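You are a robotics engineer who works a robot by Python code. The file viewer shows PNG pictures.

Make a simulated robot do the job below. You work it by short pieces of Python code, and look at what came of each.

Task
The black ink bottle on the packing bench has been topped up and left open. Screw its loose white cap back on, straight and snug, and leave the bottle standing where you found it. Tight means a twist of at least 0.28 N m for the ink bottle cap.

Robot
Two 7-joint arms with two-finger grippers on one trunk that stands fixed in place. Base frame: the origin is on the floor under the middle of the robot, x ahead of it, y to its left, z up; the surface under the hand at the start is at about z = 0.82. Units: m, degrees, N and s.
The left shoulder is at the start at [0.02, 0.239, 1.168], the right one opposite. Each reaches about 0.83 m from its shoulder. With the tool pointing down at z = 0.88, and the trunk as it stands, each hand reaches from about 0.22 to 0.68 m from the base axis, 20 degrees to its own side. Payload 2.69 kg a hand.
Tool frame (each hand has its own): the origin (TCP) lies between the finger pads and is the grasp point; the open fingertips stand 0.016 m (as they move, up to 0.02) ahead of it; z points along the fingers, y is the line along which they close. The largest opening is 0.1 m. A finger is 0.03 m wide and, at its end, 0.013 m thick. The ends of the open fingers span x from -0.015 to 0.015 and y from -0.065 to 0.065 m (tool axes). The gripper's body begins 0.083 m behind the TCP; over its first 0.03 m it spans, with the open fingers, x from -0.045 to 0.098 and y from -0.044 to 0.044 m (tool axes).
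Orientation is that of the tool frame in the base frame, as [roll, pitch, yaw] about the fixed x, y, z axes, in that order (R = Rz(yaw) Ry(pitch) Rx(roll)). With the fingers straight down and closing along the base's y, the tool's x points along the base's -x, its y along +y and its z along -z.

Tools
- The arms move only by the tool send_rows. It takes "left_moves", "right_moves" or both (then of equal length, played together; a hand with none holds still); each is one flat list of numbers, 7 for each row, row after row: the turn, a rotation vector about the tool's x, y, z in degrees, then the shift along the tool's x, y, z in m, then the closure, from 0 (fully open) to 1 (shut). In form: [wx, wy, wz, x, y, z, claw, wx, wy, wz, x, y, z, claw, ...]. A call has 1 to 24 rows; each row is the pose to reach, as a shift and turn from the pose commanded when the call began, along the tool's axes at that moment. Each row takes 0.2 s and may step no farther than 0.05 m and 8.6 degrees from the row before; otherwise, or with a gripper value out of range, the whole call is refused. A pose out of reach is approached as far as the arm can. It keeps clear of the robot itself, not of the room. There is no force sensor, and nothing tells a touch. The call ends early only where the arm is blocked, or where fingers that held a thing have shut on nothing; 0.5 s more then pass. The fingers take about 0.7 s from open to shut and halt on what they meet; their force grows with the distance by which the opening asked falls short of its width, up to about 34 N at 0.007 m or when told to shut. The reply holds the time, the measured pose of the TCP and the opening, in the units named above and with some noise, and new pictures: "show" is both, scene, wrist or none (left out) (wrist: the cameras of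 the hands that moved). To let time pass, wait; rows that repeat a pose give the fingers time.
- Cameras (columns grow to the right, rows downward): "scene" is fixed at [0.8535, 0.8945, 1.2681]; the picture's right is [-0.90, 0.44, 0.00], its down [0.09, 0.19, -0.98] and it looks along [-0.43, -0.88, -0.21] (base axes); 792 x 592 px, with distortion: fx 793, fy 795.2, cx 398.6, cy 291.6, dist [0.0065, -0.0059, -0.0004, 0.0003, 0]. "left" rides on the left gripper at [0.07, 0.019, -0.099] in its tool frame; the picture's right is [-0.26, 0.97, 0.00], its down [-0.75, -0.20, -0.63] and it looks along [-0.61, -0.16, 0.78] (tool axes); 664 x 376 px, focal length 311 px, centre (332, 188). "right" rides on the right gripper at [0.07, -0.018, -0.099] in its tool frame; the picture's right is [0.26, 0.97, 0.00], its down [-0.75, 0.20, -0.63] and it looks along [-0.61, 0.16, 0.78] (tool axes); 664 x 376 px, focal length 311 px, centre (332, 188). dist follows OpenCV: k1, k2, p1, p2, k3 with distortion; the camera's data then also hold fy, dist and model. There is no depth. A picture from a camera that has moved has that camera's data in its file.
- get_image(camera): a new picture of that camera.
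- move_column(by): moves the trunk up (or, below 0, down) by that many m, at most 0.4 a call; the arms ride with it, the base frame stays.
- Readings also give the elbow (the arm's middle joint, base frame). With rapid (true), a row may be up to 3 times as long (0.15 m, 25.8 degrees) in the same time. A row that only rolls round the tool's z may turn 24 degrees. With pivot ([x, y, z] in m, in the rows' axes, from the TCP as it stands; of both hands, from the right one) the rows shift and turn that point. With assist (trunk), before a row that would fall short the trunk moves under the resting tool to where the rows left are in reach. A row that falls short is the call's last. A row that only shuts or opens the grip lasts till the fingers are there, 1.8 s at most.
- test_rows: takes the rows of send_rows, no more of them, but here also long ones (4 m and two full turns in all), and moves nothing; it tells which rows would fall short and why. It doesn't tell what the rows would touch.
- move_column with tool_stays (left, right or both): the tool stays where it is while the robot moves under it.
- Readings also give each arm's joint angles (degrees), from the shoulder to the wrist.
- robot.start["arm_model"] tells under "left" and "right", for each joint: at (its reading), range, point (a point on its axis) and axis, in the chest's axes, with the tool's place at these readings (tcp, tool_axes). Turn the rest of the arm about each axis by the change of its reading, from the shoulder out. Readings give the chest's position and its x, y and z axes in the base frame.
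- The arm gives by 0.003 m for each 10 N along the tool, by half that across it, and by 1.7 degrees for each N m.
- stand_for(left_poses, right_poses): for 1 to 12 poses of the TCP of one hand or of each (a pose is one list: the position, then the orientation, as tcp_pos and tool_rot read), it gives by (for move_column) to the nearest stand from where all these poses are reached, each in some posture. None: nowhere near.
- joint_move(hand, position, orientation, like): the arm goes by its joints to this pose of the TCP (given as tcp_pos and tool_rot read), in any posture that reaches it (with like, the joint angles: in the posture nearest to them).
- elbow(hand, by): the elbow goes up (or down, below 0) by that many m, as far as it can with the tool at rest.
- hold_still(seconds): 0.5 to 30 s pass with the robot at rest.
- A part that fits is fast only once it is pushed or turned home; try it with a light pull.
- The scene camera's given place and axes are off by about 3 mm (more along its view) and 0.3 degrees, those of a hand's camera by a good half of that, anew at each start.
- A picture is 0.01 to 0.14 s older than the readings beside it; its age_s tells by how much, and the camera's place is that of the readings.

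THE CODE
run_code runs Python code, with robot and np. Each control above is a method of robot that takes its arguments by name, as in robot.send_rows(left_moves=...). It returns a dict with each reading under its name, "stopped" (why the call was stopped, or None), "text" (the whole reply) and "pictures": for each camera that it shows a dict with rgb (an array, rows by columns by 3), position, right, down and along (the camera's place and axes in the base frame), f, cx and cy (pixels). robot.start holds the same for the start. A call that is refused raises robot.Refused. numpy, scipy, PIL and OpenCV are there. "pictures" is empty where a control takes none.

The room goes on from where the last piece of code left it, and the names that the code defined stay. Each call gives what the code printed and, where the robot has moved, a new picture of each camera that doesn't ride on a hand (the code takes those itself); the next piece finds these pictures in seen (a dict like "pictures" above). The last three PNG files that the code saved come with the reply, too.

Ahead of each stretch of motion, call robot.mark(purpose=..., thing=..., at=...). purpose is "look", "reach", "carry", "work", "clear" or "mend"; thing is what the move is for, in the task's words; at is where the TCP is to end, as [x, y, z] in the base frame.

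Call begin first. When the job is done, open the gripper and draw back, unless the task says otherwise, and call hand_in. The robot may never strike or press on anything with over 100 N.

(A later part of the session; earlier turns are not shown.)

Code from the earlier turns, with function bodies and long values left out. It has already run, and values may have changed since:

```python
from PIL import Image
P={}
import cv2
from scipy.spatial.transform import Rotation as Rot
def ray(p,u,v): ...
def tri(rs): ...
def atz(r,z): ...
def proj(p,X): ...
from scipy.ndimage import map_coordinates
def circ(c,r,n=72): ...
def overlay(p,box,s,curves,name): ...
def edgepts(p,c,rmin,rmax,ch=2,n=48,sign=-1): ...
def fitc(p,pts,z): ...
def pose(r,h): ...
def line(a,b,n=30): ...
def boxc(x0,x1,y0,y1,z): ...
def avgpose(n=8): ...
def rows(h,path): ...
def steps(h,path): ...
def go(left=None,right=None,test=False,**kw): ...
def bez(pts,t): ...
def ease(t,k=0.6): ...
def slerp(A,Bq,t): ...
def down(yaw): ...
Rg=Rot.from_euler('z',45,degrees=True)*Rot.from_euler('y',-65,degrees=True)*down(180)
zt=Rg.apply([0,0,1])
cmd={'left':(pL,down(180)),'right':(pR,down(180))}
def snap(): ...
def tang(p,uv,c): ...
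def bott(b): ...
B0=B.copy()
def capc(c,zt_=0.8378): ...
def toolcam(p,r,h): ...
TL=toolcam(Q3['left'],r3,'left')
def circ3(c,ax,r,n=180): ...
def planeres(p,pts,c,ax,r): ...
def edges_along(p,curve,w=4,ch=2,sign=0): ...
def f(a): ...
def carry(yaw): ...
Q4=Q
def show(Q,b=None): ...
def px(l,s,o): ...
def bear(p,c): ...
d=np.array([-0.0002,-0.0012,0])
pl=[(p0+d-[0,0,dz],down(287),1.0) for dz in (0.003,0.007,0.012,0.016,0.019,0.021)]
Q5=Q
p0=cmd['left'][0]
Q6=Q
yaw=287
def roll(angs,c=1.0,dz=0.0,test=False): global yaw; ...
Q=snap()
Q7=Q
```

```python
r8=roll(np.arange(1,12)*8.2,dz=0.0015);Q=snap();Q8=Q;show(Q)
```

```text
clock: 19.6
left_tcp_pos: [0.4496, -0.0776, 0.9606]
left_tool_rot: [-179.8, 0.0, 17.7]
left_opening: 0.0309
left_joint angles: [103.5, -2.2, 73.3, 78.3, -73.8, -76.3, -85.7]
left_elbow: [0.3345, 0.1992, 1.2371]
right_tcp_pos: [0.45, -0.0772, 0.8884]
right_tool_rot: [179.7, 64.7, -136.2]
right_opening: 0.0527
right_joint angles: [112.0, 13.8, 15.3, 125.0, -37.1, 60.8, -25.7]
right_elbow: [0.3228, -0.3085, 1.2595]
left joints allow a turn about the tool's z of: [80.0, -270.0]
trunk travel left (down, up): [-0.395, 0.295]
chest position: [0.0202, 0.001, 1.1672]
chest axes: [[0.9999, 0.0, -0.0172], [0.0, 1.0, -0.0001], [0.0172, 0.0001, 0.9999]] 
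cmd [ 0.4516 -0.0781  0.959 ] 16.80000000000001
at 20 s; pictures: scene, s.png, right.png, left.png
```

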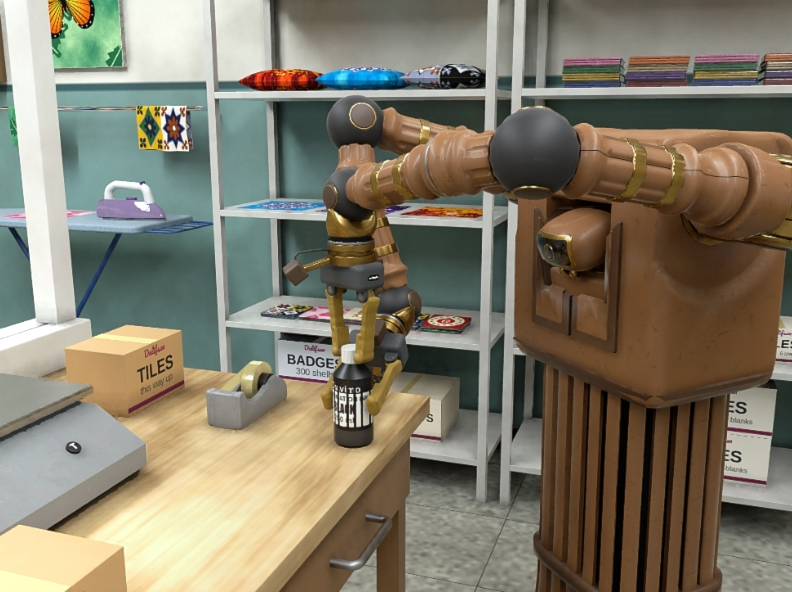

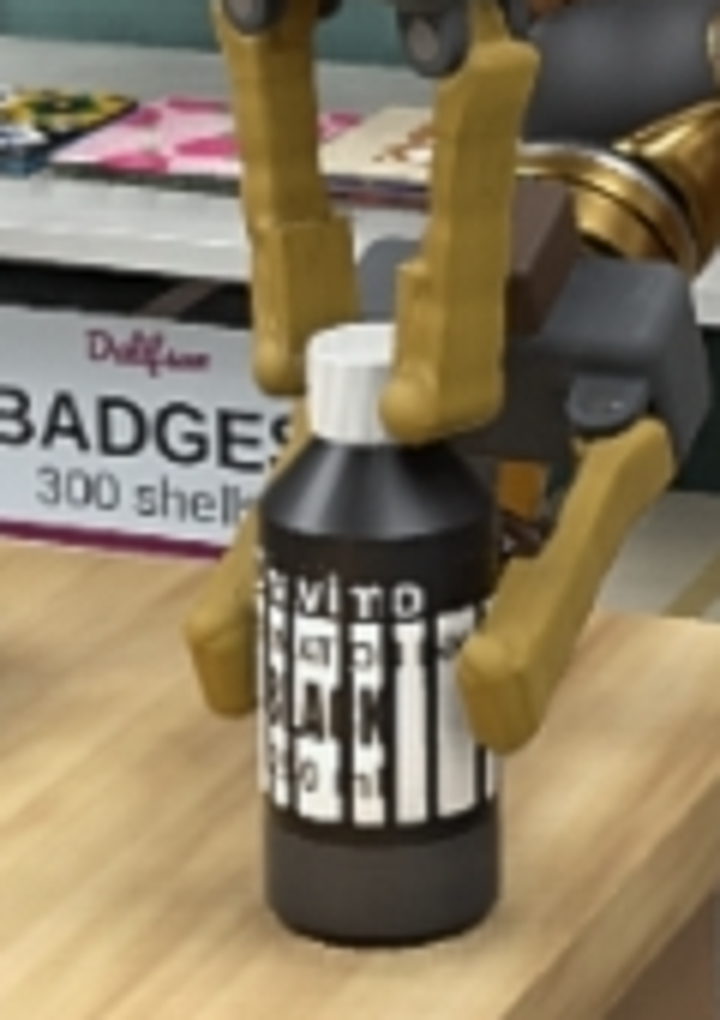

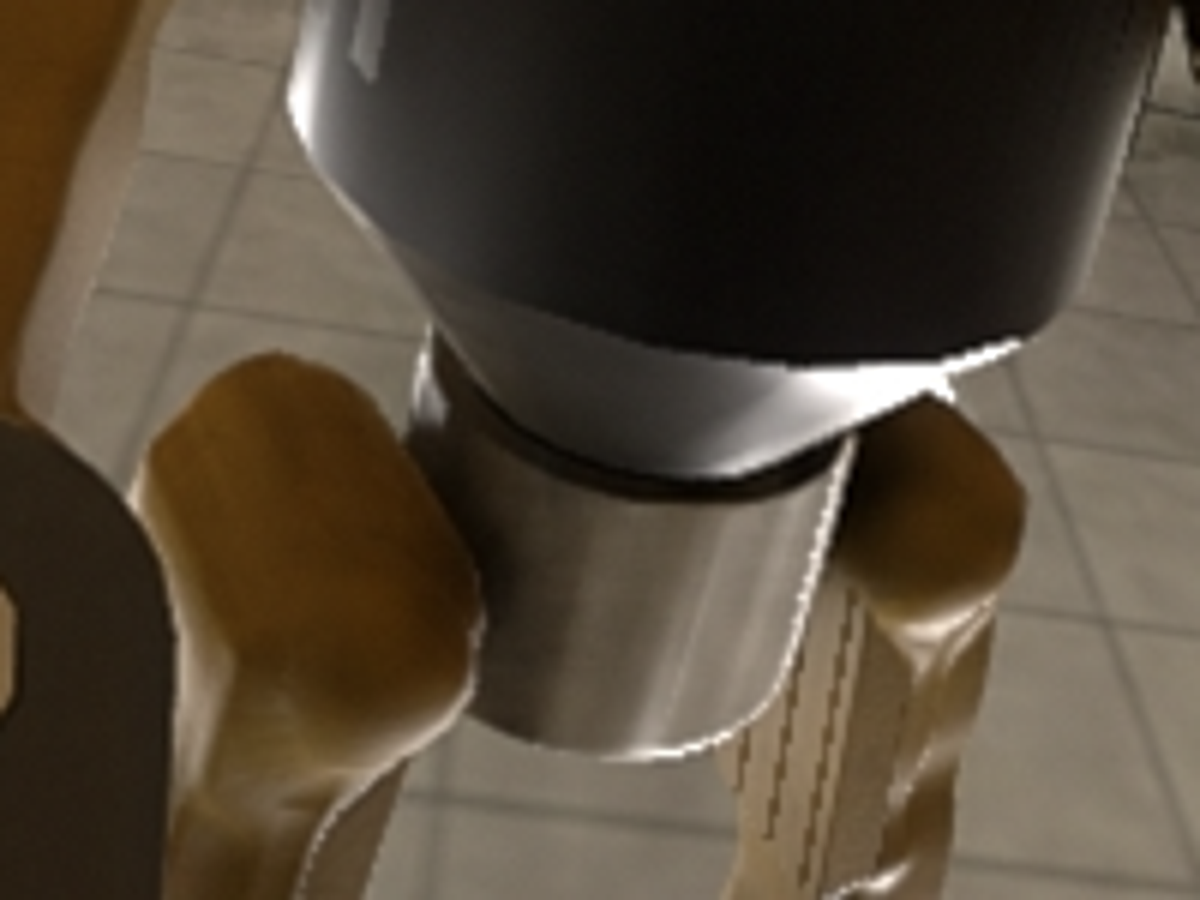

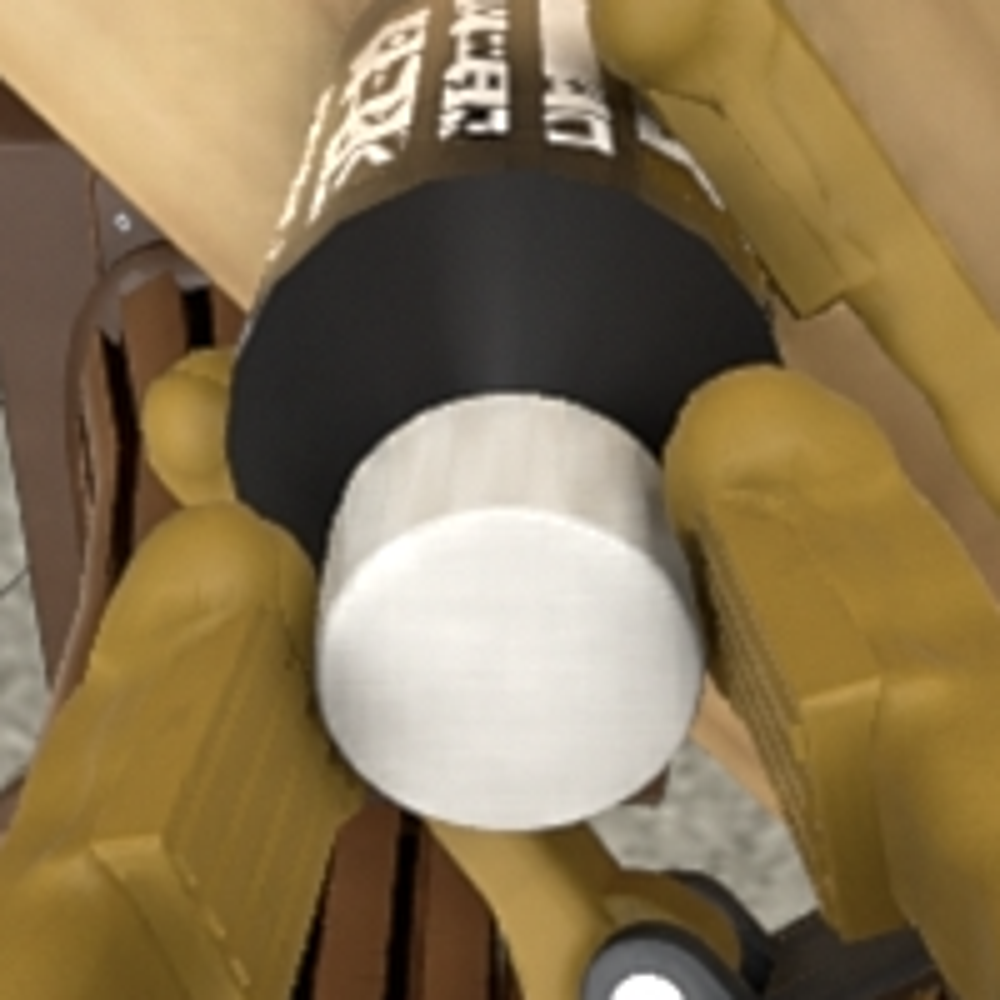

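```python
def strip(Qx):
    p=dict(TL);p['rgb']=Qx['left']['rgb']
    th=np.radians(np.arange(-45,75,0.25)); zs=np.linspace(0.006,0.019,40)
    out=[]
    for z in zs:
        uv=proj(p,np.stack([0.0009+0.0157*np.cos(th),0.0016+0.0157*np.sin(th),z+0*th],1))
        out.append(map_coordinates(p['rgb'].mean(2),[uv[:,1],uv[:,0]],order=1))
    o=np.array(out)
    from scipy.ndimage import gaussian_filter1d as gf
    return o/gf(o,30,axis=1)-1
st=[strip(q) for q in (Q4,Q6,Q7,Q8)]
Image.fromarray(np.clip(128+1200*np.vstack(st),0,255).astype(np.uint8)).resize((1200,600)).save('st.png')
def bgrot(Qa,Qb):
    a=cv2.cvtColor(Qa['right']['rgb'],cv2.COLOR_RGB2GRAY);b=cv2.cvtColor(Qb['right']['rgb'],cv2.COLOR_RGB2GRAY)
    m=np.zeros_like(a);m[85:280,540:660]=255;m[100:260,5:130]=255
    f0=cv2.goodFeaturesToTrack(a,80,0.03,5,mask=m);f1,ok,_=cv2.calcOpticalFlowPyrLK(a,b,f0,None)
    d0=np.array([ray(Qa['right'],*q[0])[1] for q in f0]);d1=np.array([ray(Qa['right'],*q[0])[1] for q in f1])
    return Rot.align_vectors(d0,d1)[0].as_rotvec(degrees=True)
for q in (Q5,Q6,Q7,Q8): print(bgrot(Q4,q))
```

```text
[-0.0237 -0.0366 -0.0004]
[-0.4696 -0.3141 -1.6497]
[ 0.0165  0.0069 -0.2311]
[ 0.0869  0.0281 -0.901 ]
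at 20 s; pictures: st.png
```

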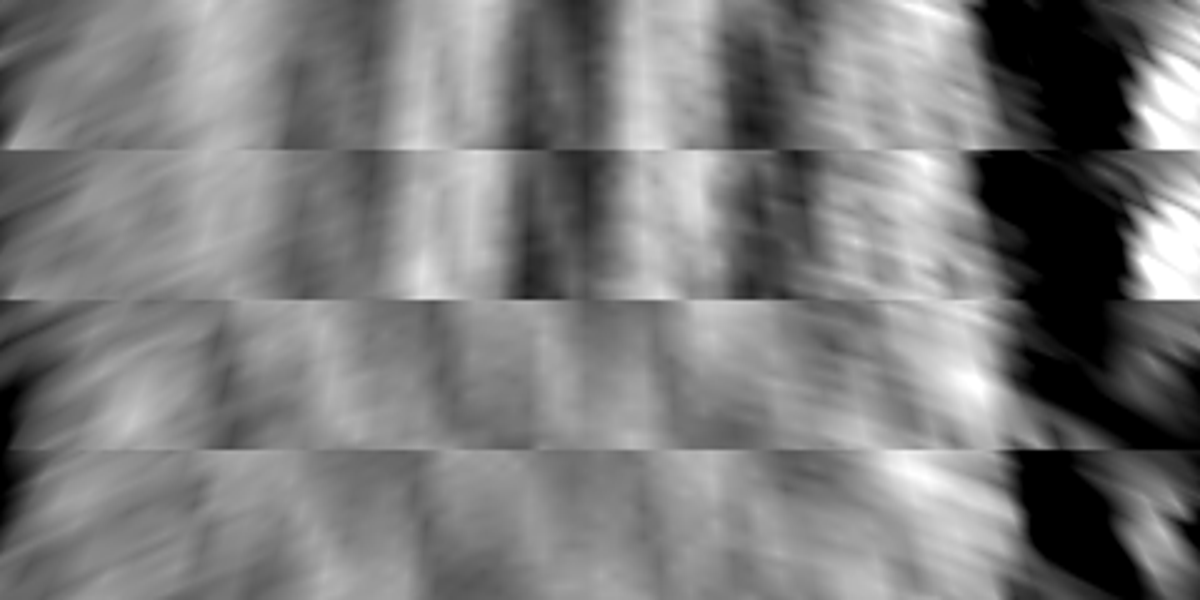

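```python
r9=roll([3,6,8]);Q=snap();Q9=Q;show(Q)
print(bgrot(Q4,Q9))
st=[strip(q) for q in (Q7,Q8,Q9)]
Image.fromarray(np.clip(128+1600*np.vstack(st),0,255).astype(np.uint8)).resize((1200,450)).save('st.png')
```

```text
clock: 20.5
left_tcp_pos: [0.45, -0.0776, 0.9604]
left_tool_rot: [-180.0, 0.1, 9.4]
left_opening: 0.0309
left_joint angles: [102.4, -1.9, 74.5, 78.2, -75.1, -77.2, -93.8]
left_elbow: [0.3355, 0.1976, 1.2306]
right_tcp_pos: [0.45, -0.0774, 0.8883]
right_tool_rot: [179.8, 64.7, -135.8]
right_opening: 0.0527
right_joint angles: [112.0, 13.9, 15.2, 124.9, -37.5, 60.7, -25.6]
right_elbow: [0.3228, -0.3085, 1.2595]
left joints allow a turn about the tool's z of: [70.0, -280.0]
trunk travel left (down, up): [-0.395, 0.295]
chest position: [0.0208, -0.001, 1.1675]
chest axes: [[0.9998, 0.0, -0.0174], [0.0, 1.0, 0.0001], [0.0174, -0.0001, 0.9998]] 
cmd [ 0.4516 -0.0781  0.959 ] 8.800000000000011
[-0.086  -0.0536 -0.6205]
at 21 s; pictures: scene, right.png, left.png, st.png
```

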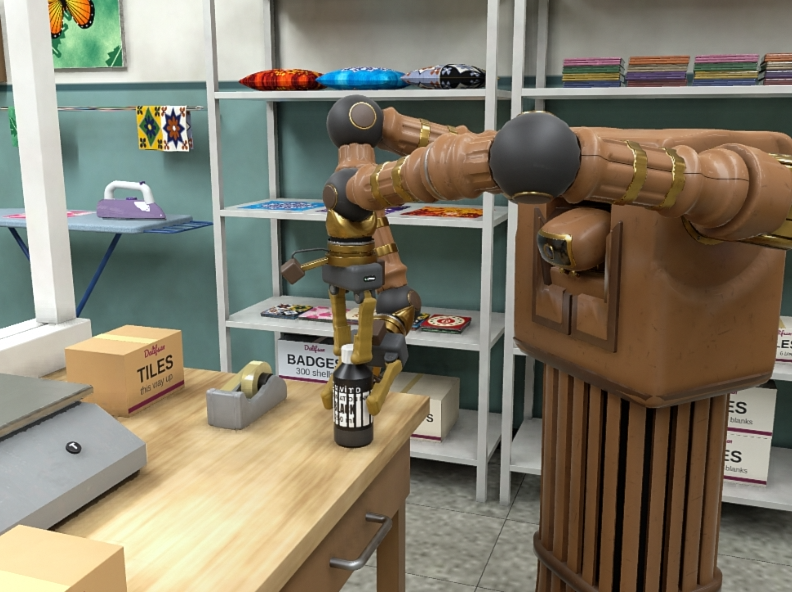

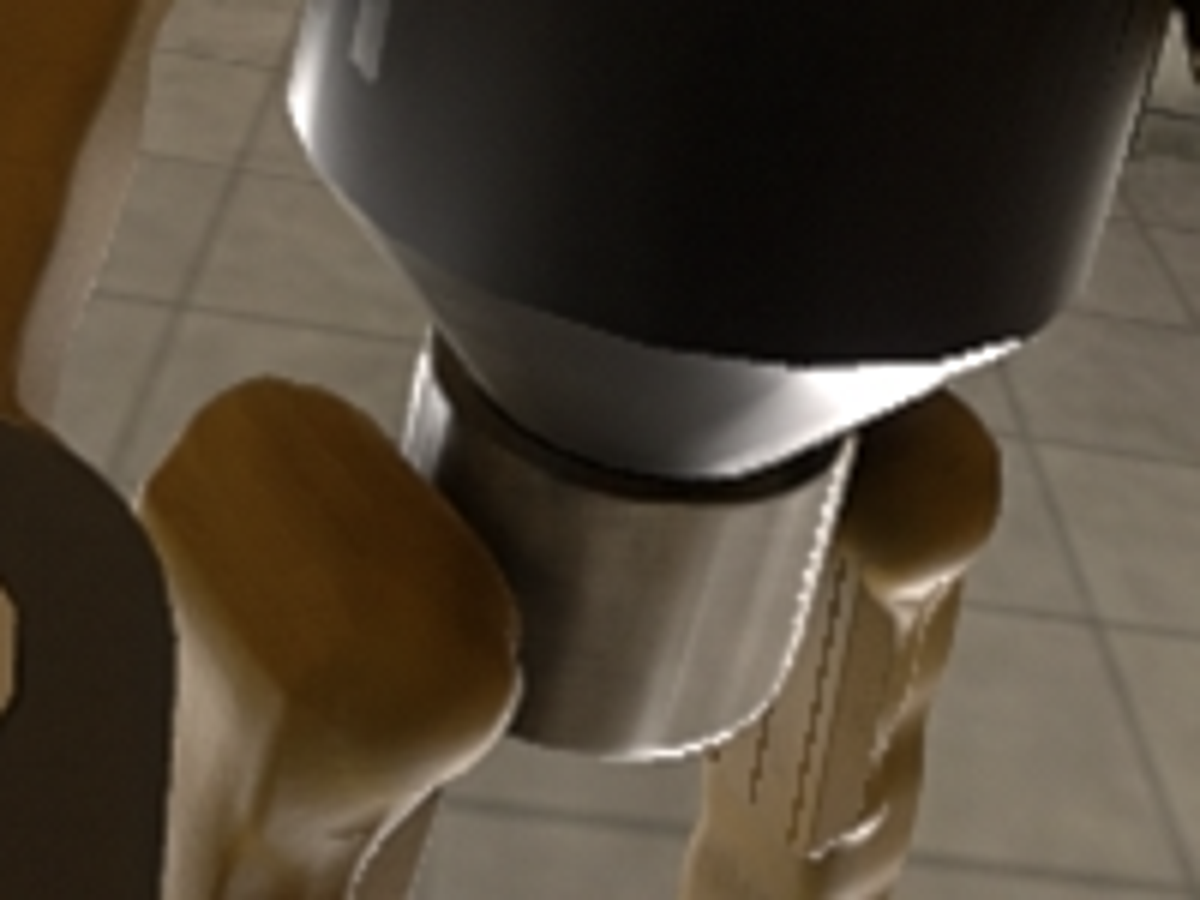

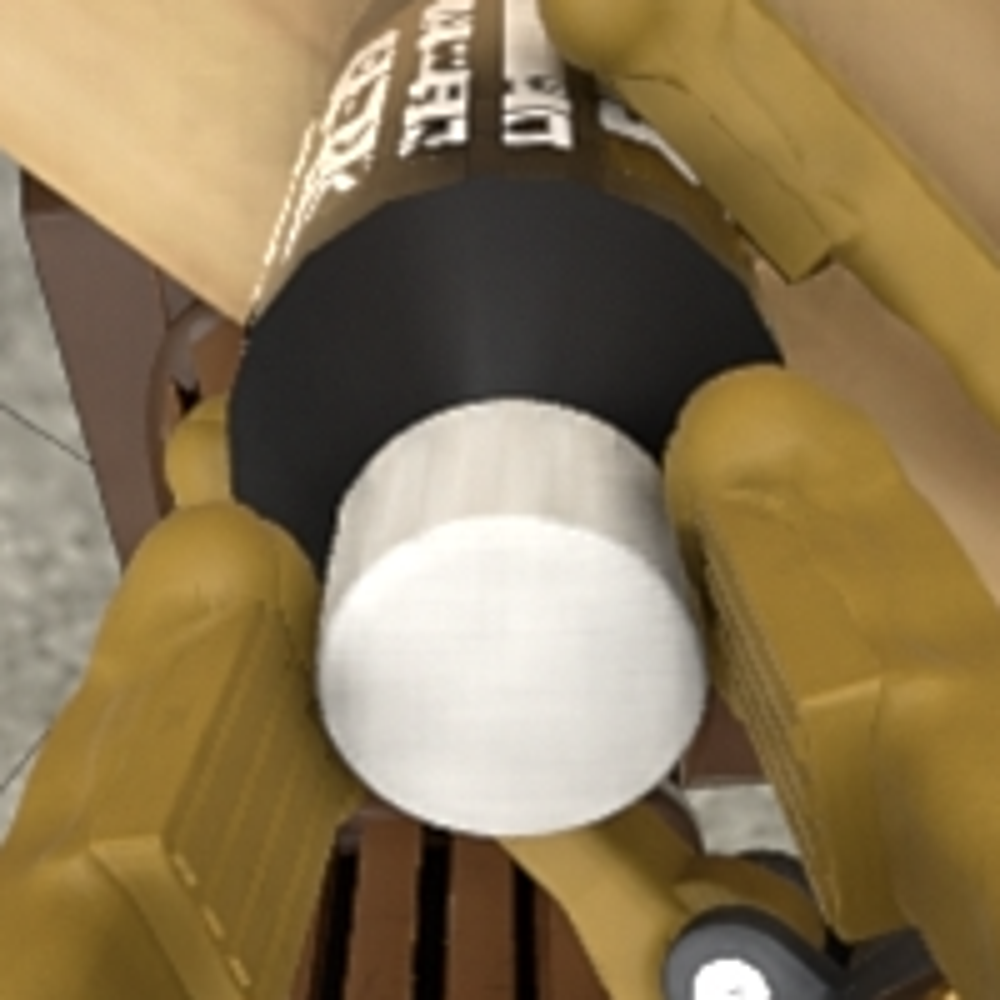

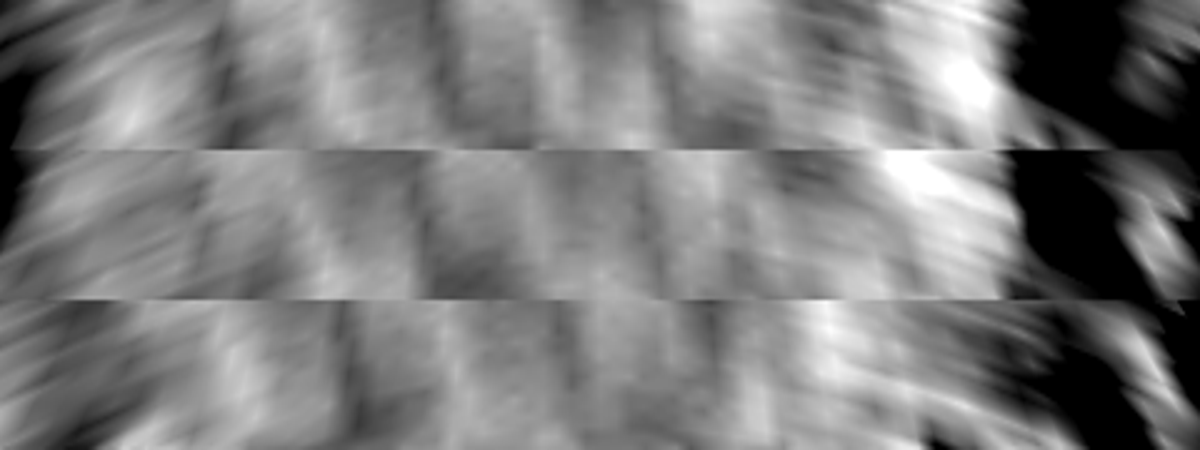

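```python
p0,R0=cmd['left']; E=np.array([0.46,0.04,1.09])
robot.mark(purpose='clear',thing='white cap',at=E.tolist())
pl=[(p0+[0,0,0.001],R0,0.6),(p0+[0,0,0.002],R0,0.5),(p0+[0,0,0.003],R0,0.45)]
N=8
pl+=[(bez([p0+[0,0,0.003],p0+[0,0,0.07],p0+[0,0.02,0.13],E],ease(i/N,0.8)),R0,max(0,0.45-0.11*max(0,i-3))) for i in range(1,N+1)]
r10=go(pl,show='none')
if r10['stopped'] is None:
    t,_=pose(r10,'right'); d=np.r_[B0-t[:2],0]; p0=cmd['right'][0]; print(d)
    robot.mark(purpose='carry',thing='black ink bottle',at=(t+d).tolist())
    N=7
    pr=[(bez([p0,p0+[0,0,0.014],p0+d+[0,0,0.014],p0+d],ease(i/N,0.8)),Rg,1.0) for i in range(1,N+1)]
    r11=go(right=pr,show='both')
Q=snap();Q11=Q
overlay(Q['S'],(270,320,390,490),6,bott(B0),'s.png');overlay(Q['right'],(0,0,664,376),2,bott(B0),'right.png')
```

```text
clock: 23.5
left_tcp_pos: [0.4588, 0.0405, 1.0916]
left_tool_rot: [179.9, 0.0, 8.8]
left_opening: 0.0987
left_joint angles: [115.4, 18.0, 80.5, 89.9, -66.9, -88.5, -101.5]
left_elbow: [0.3072, 0.3089, 1.2967]
right_tcp_pos: [0.4499, -0.0771, 0.8884]
right_tool_rot: [179.8, 64.7, -135.4]
right_opening: 0.0527
right_joint angles: [112.3, 14.0, 15.1, 124.9, -38.3, 60.1, -25.3]
right_elbow: [0.3204, -0.3102, 1.2592]
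left joints allow a turn about the tool's z of: [70.0, -320.0]
trunk travel left (down, up): [-0.395, 0.295]
chest position: [0.0221, -0.0004, 1.1664]
chest axes: [[0.9998, 0.0, -0.0174], [0.0, 1.0, 0.0001], [0.0174, -0.0001, 0.9998]]
[0.0456 0.0093 0.    ]
clock: 25.3
left_tcp_pos: [0.4589, 0.0402, 1.0915]
left_tool_rot: [179.9, 0.0, 8.9]
left_opening: 0.0987
left_joint angles: [115.4, 17.9, 80.4, 89.8, -66.9, -88.5, -101.4]
left_elbow: [0.3072, 0.3089, 1.2967]
right_tcp_pos: [0.4964, -0.0681, 0.8861]
right_tool_rot: [179.8, 64.7, -135.3]
right_opening: 0.0527
right_joint angles: [112.2, 12.7, 17.0, 116.0, -39.2, 52.9, -20.0]
right_elbow: [0.3211, -0.3022, 1.2626]
right joints allow a turn about the tool's z of: [350.0, -90.0]
trunk travel left (down, up): [-0.395, 0.295]
chest position: [0.0223, -0.0003, 1.1664]
chest axes: [[0.9998, 0.0, -0.0176], [0.0, 1.0, 0.0001], [0.0176, -0.0001, 0.9998]]
at 25 s; pictures: scene, s.png, right.png
```

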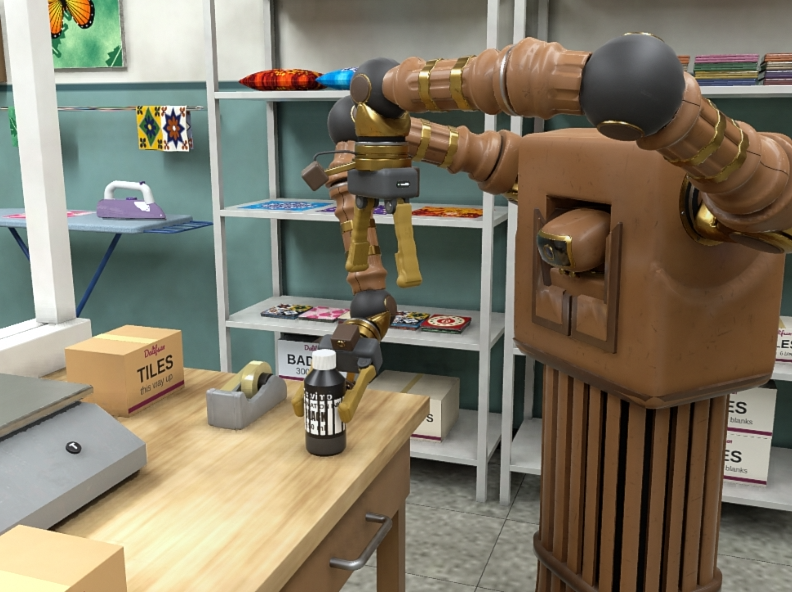

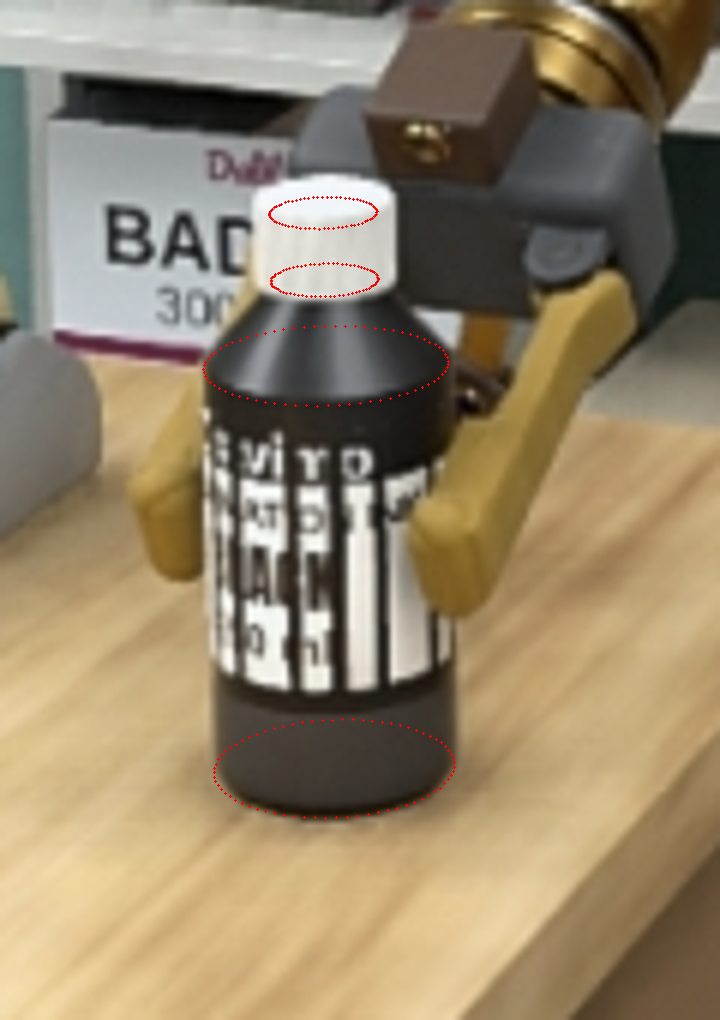

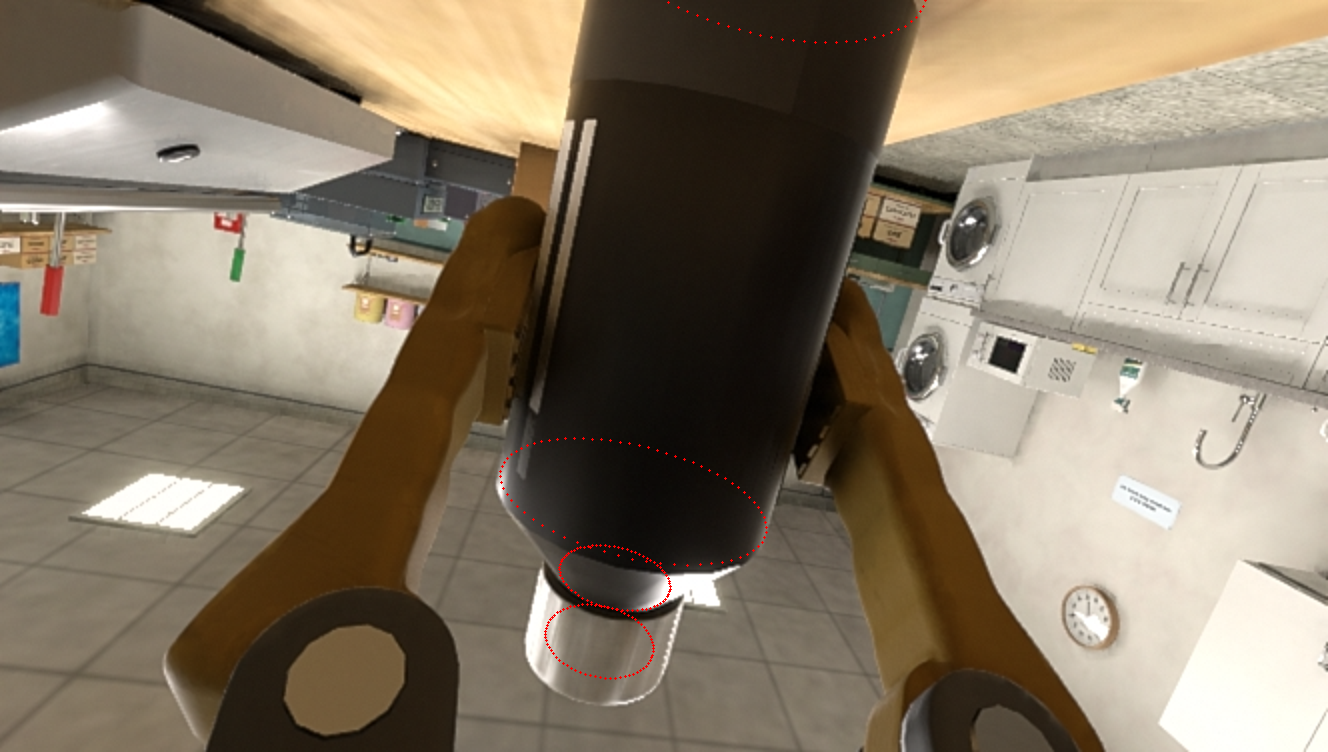

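```python
p0=cmd['right'][0]; E=p0-0.11*zt+[0,0,0.05]
pr=[(p0,Rg,0.42),(p0,Rg,0.2)]
N=8
pr+=[(bez([p0,p0-0.08*zt,E],ease(i/N,0.9)),Rg,0.0) for i in range(1,N+1)]
t=go(right=pr,test=True)['text'];print(t)
if 'every row' in t:
    robot.mark(purpose='clear',thing='black ink bottle',at=E.tolist())
    r12=go(right=pr,show='both')
Q=snap()
a=np.hstack([P['scene']['rgb'][330:480,280:370],Q['scene']['rgb'][330:480,280:370]])
Image.fromarray(a).resize((1080,900),Image.BICUBIC).save('s.png');overlay(Q['right'],(0,0,664,376),2,bott(B0),'right.png')
```

```text
every row is in reach
clock: 28.1
left_tcp_pos: [0.4587, 0.0402, 1.0915]
left_tool_rot: [179.9, 0.0, 8.9]
left_opening: 0.0987
left_joint angles: [115.4, 17.9, 80.4, 89.8, -66.8, -88.5, -101.5]
left_elbow: [0.3059, 0.3085, 1.2978]
right_tcp_pos: [0.4262, -0.1382, 0.9828]
right_tool_rot: [179.5, 65.0, -135.2]
right_opening: 0.0997
right_joint angles: [135.1, 25.3, 4.8, 138.7, -48.7, 51.4, -19.9]
right_elbow: [0.2441, -0.3752, 1.3526]
right joints allow a turn about the tool's z of: [330.0, -140.0]
trunk travel left (down, up): [-0.395, 0.295]
chest position: [0.022, -0.0004, 1.1664]
chest axes: [[0.9999, 0.0, -0.0173], [0.0, 1.0, 0.0001], [0.0173, -0.0001, 0.9999]]
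at 28 s; pictures: scene, s.png, right.png
```

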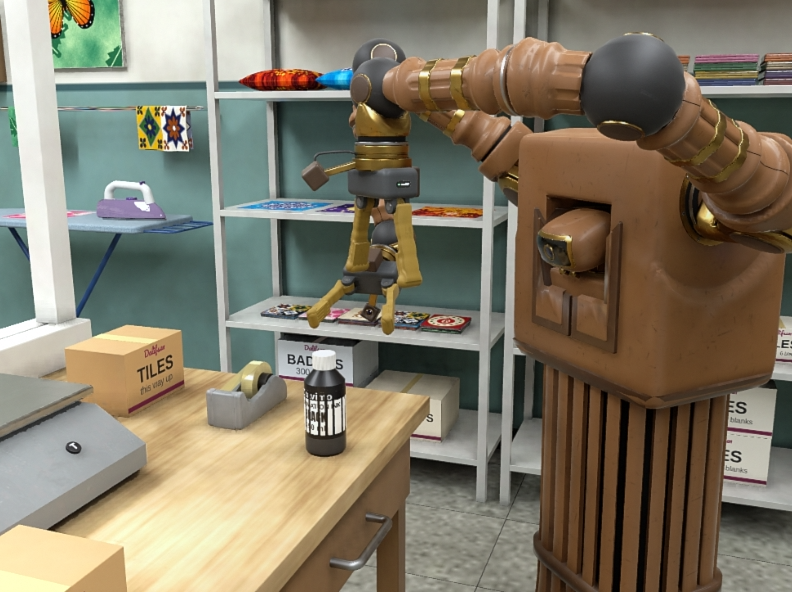

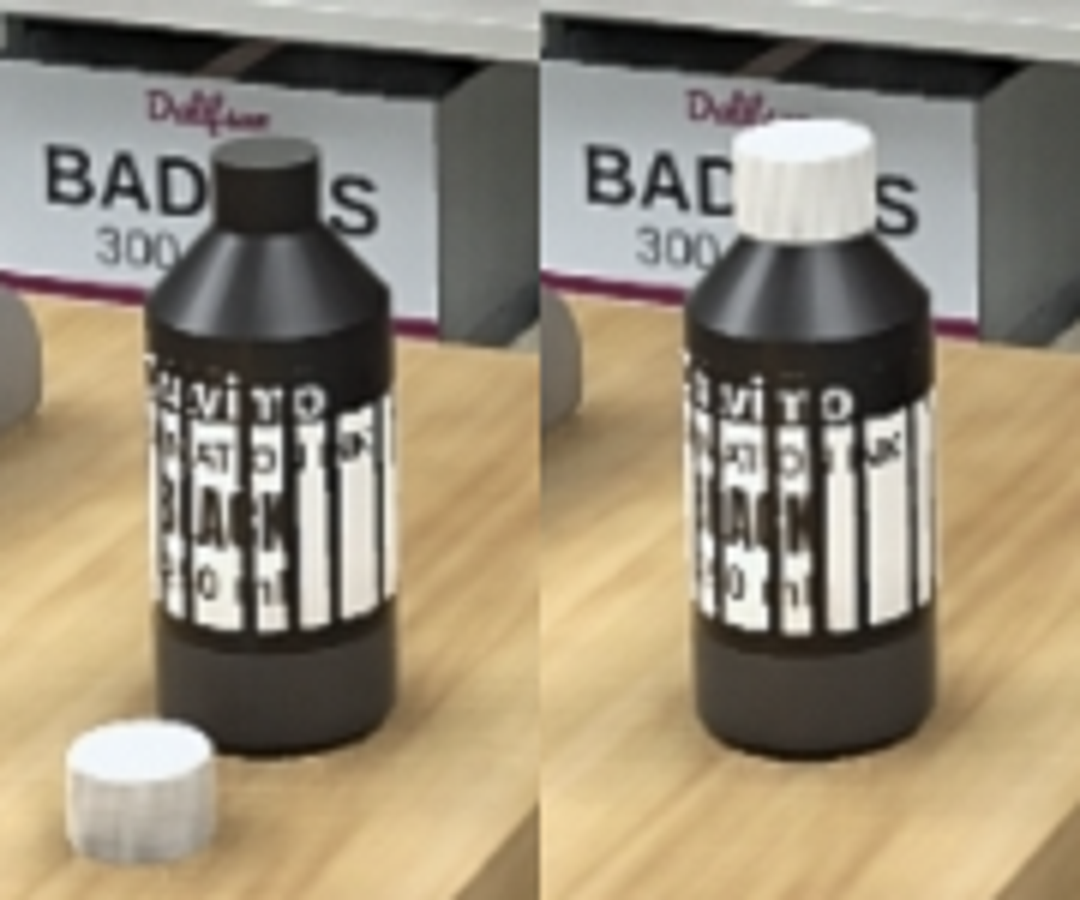

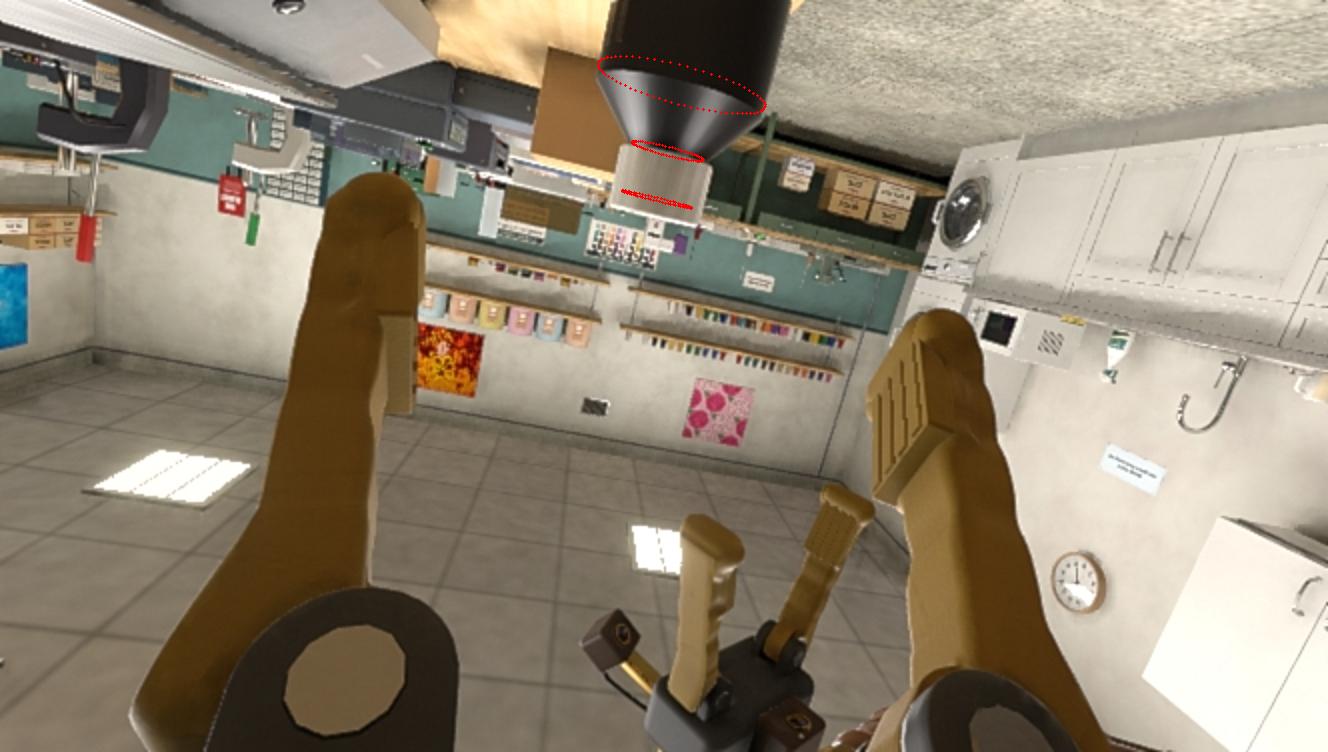

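Request:
hand_in()

```text
Handed in.
```

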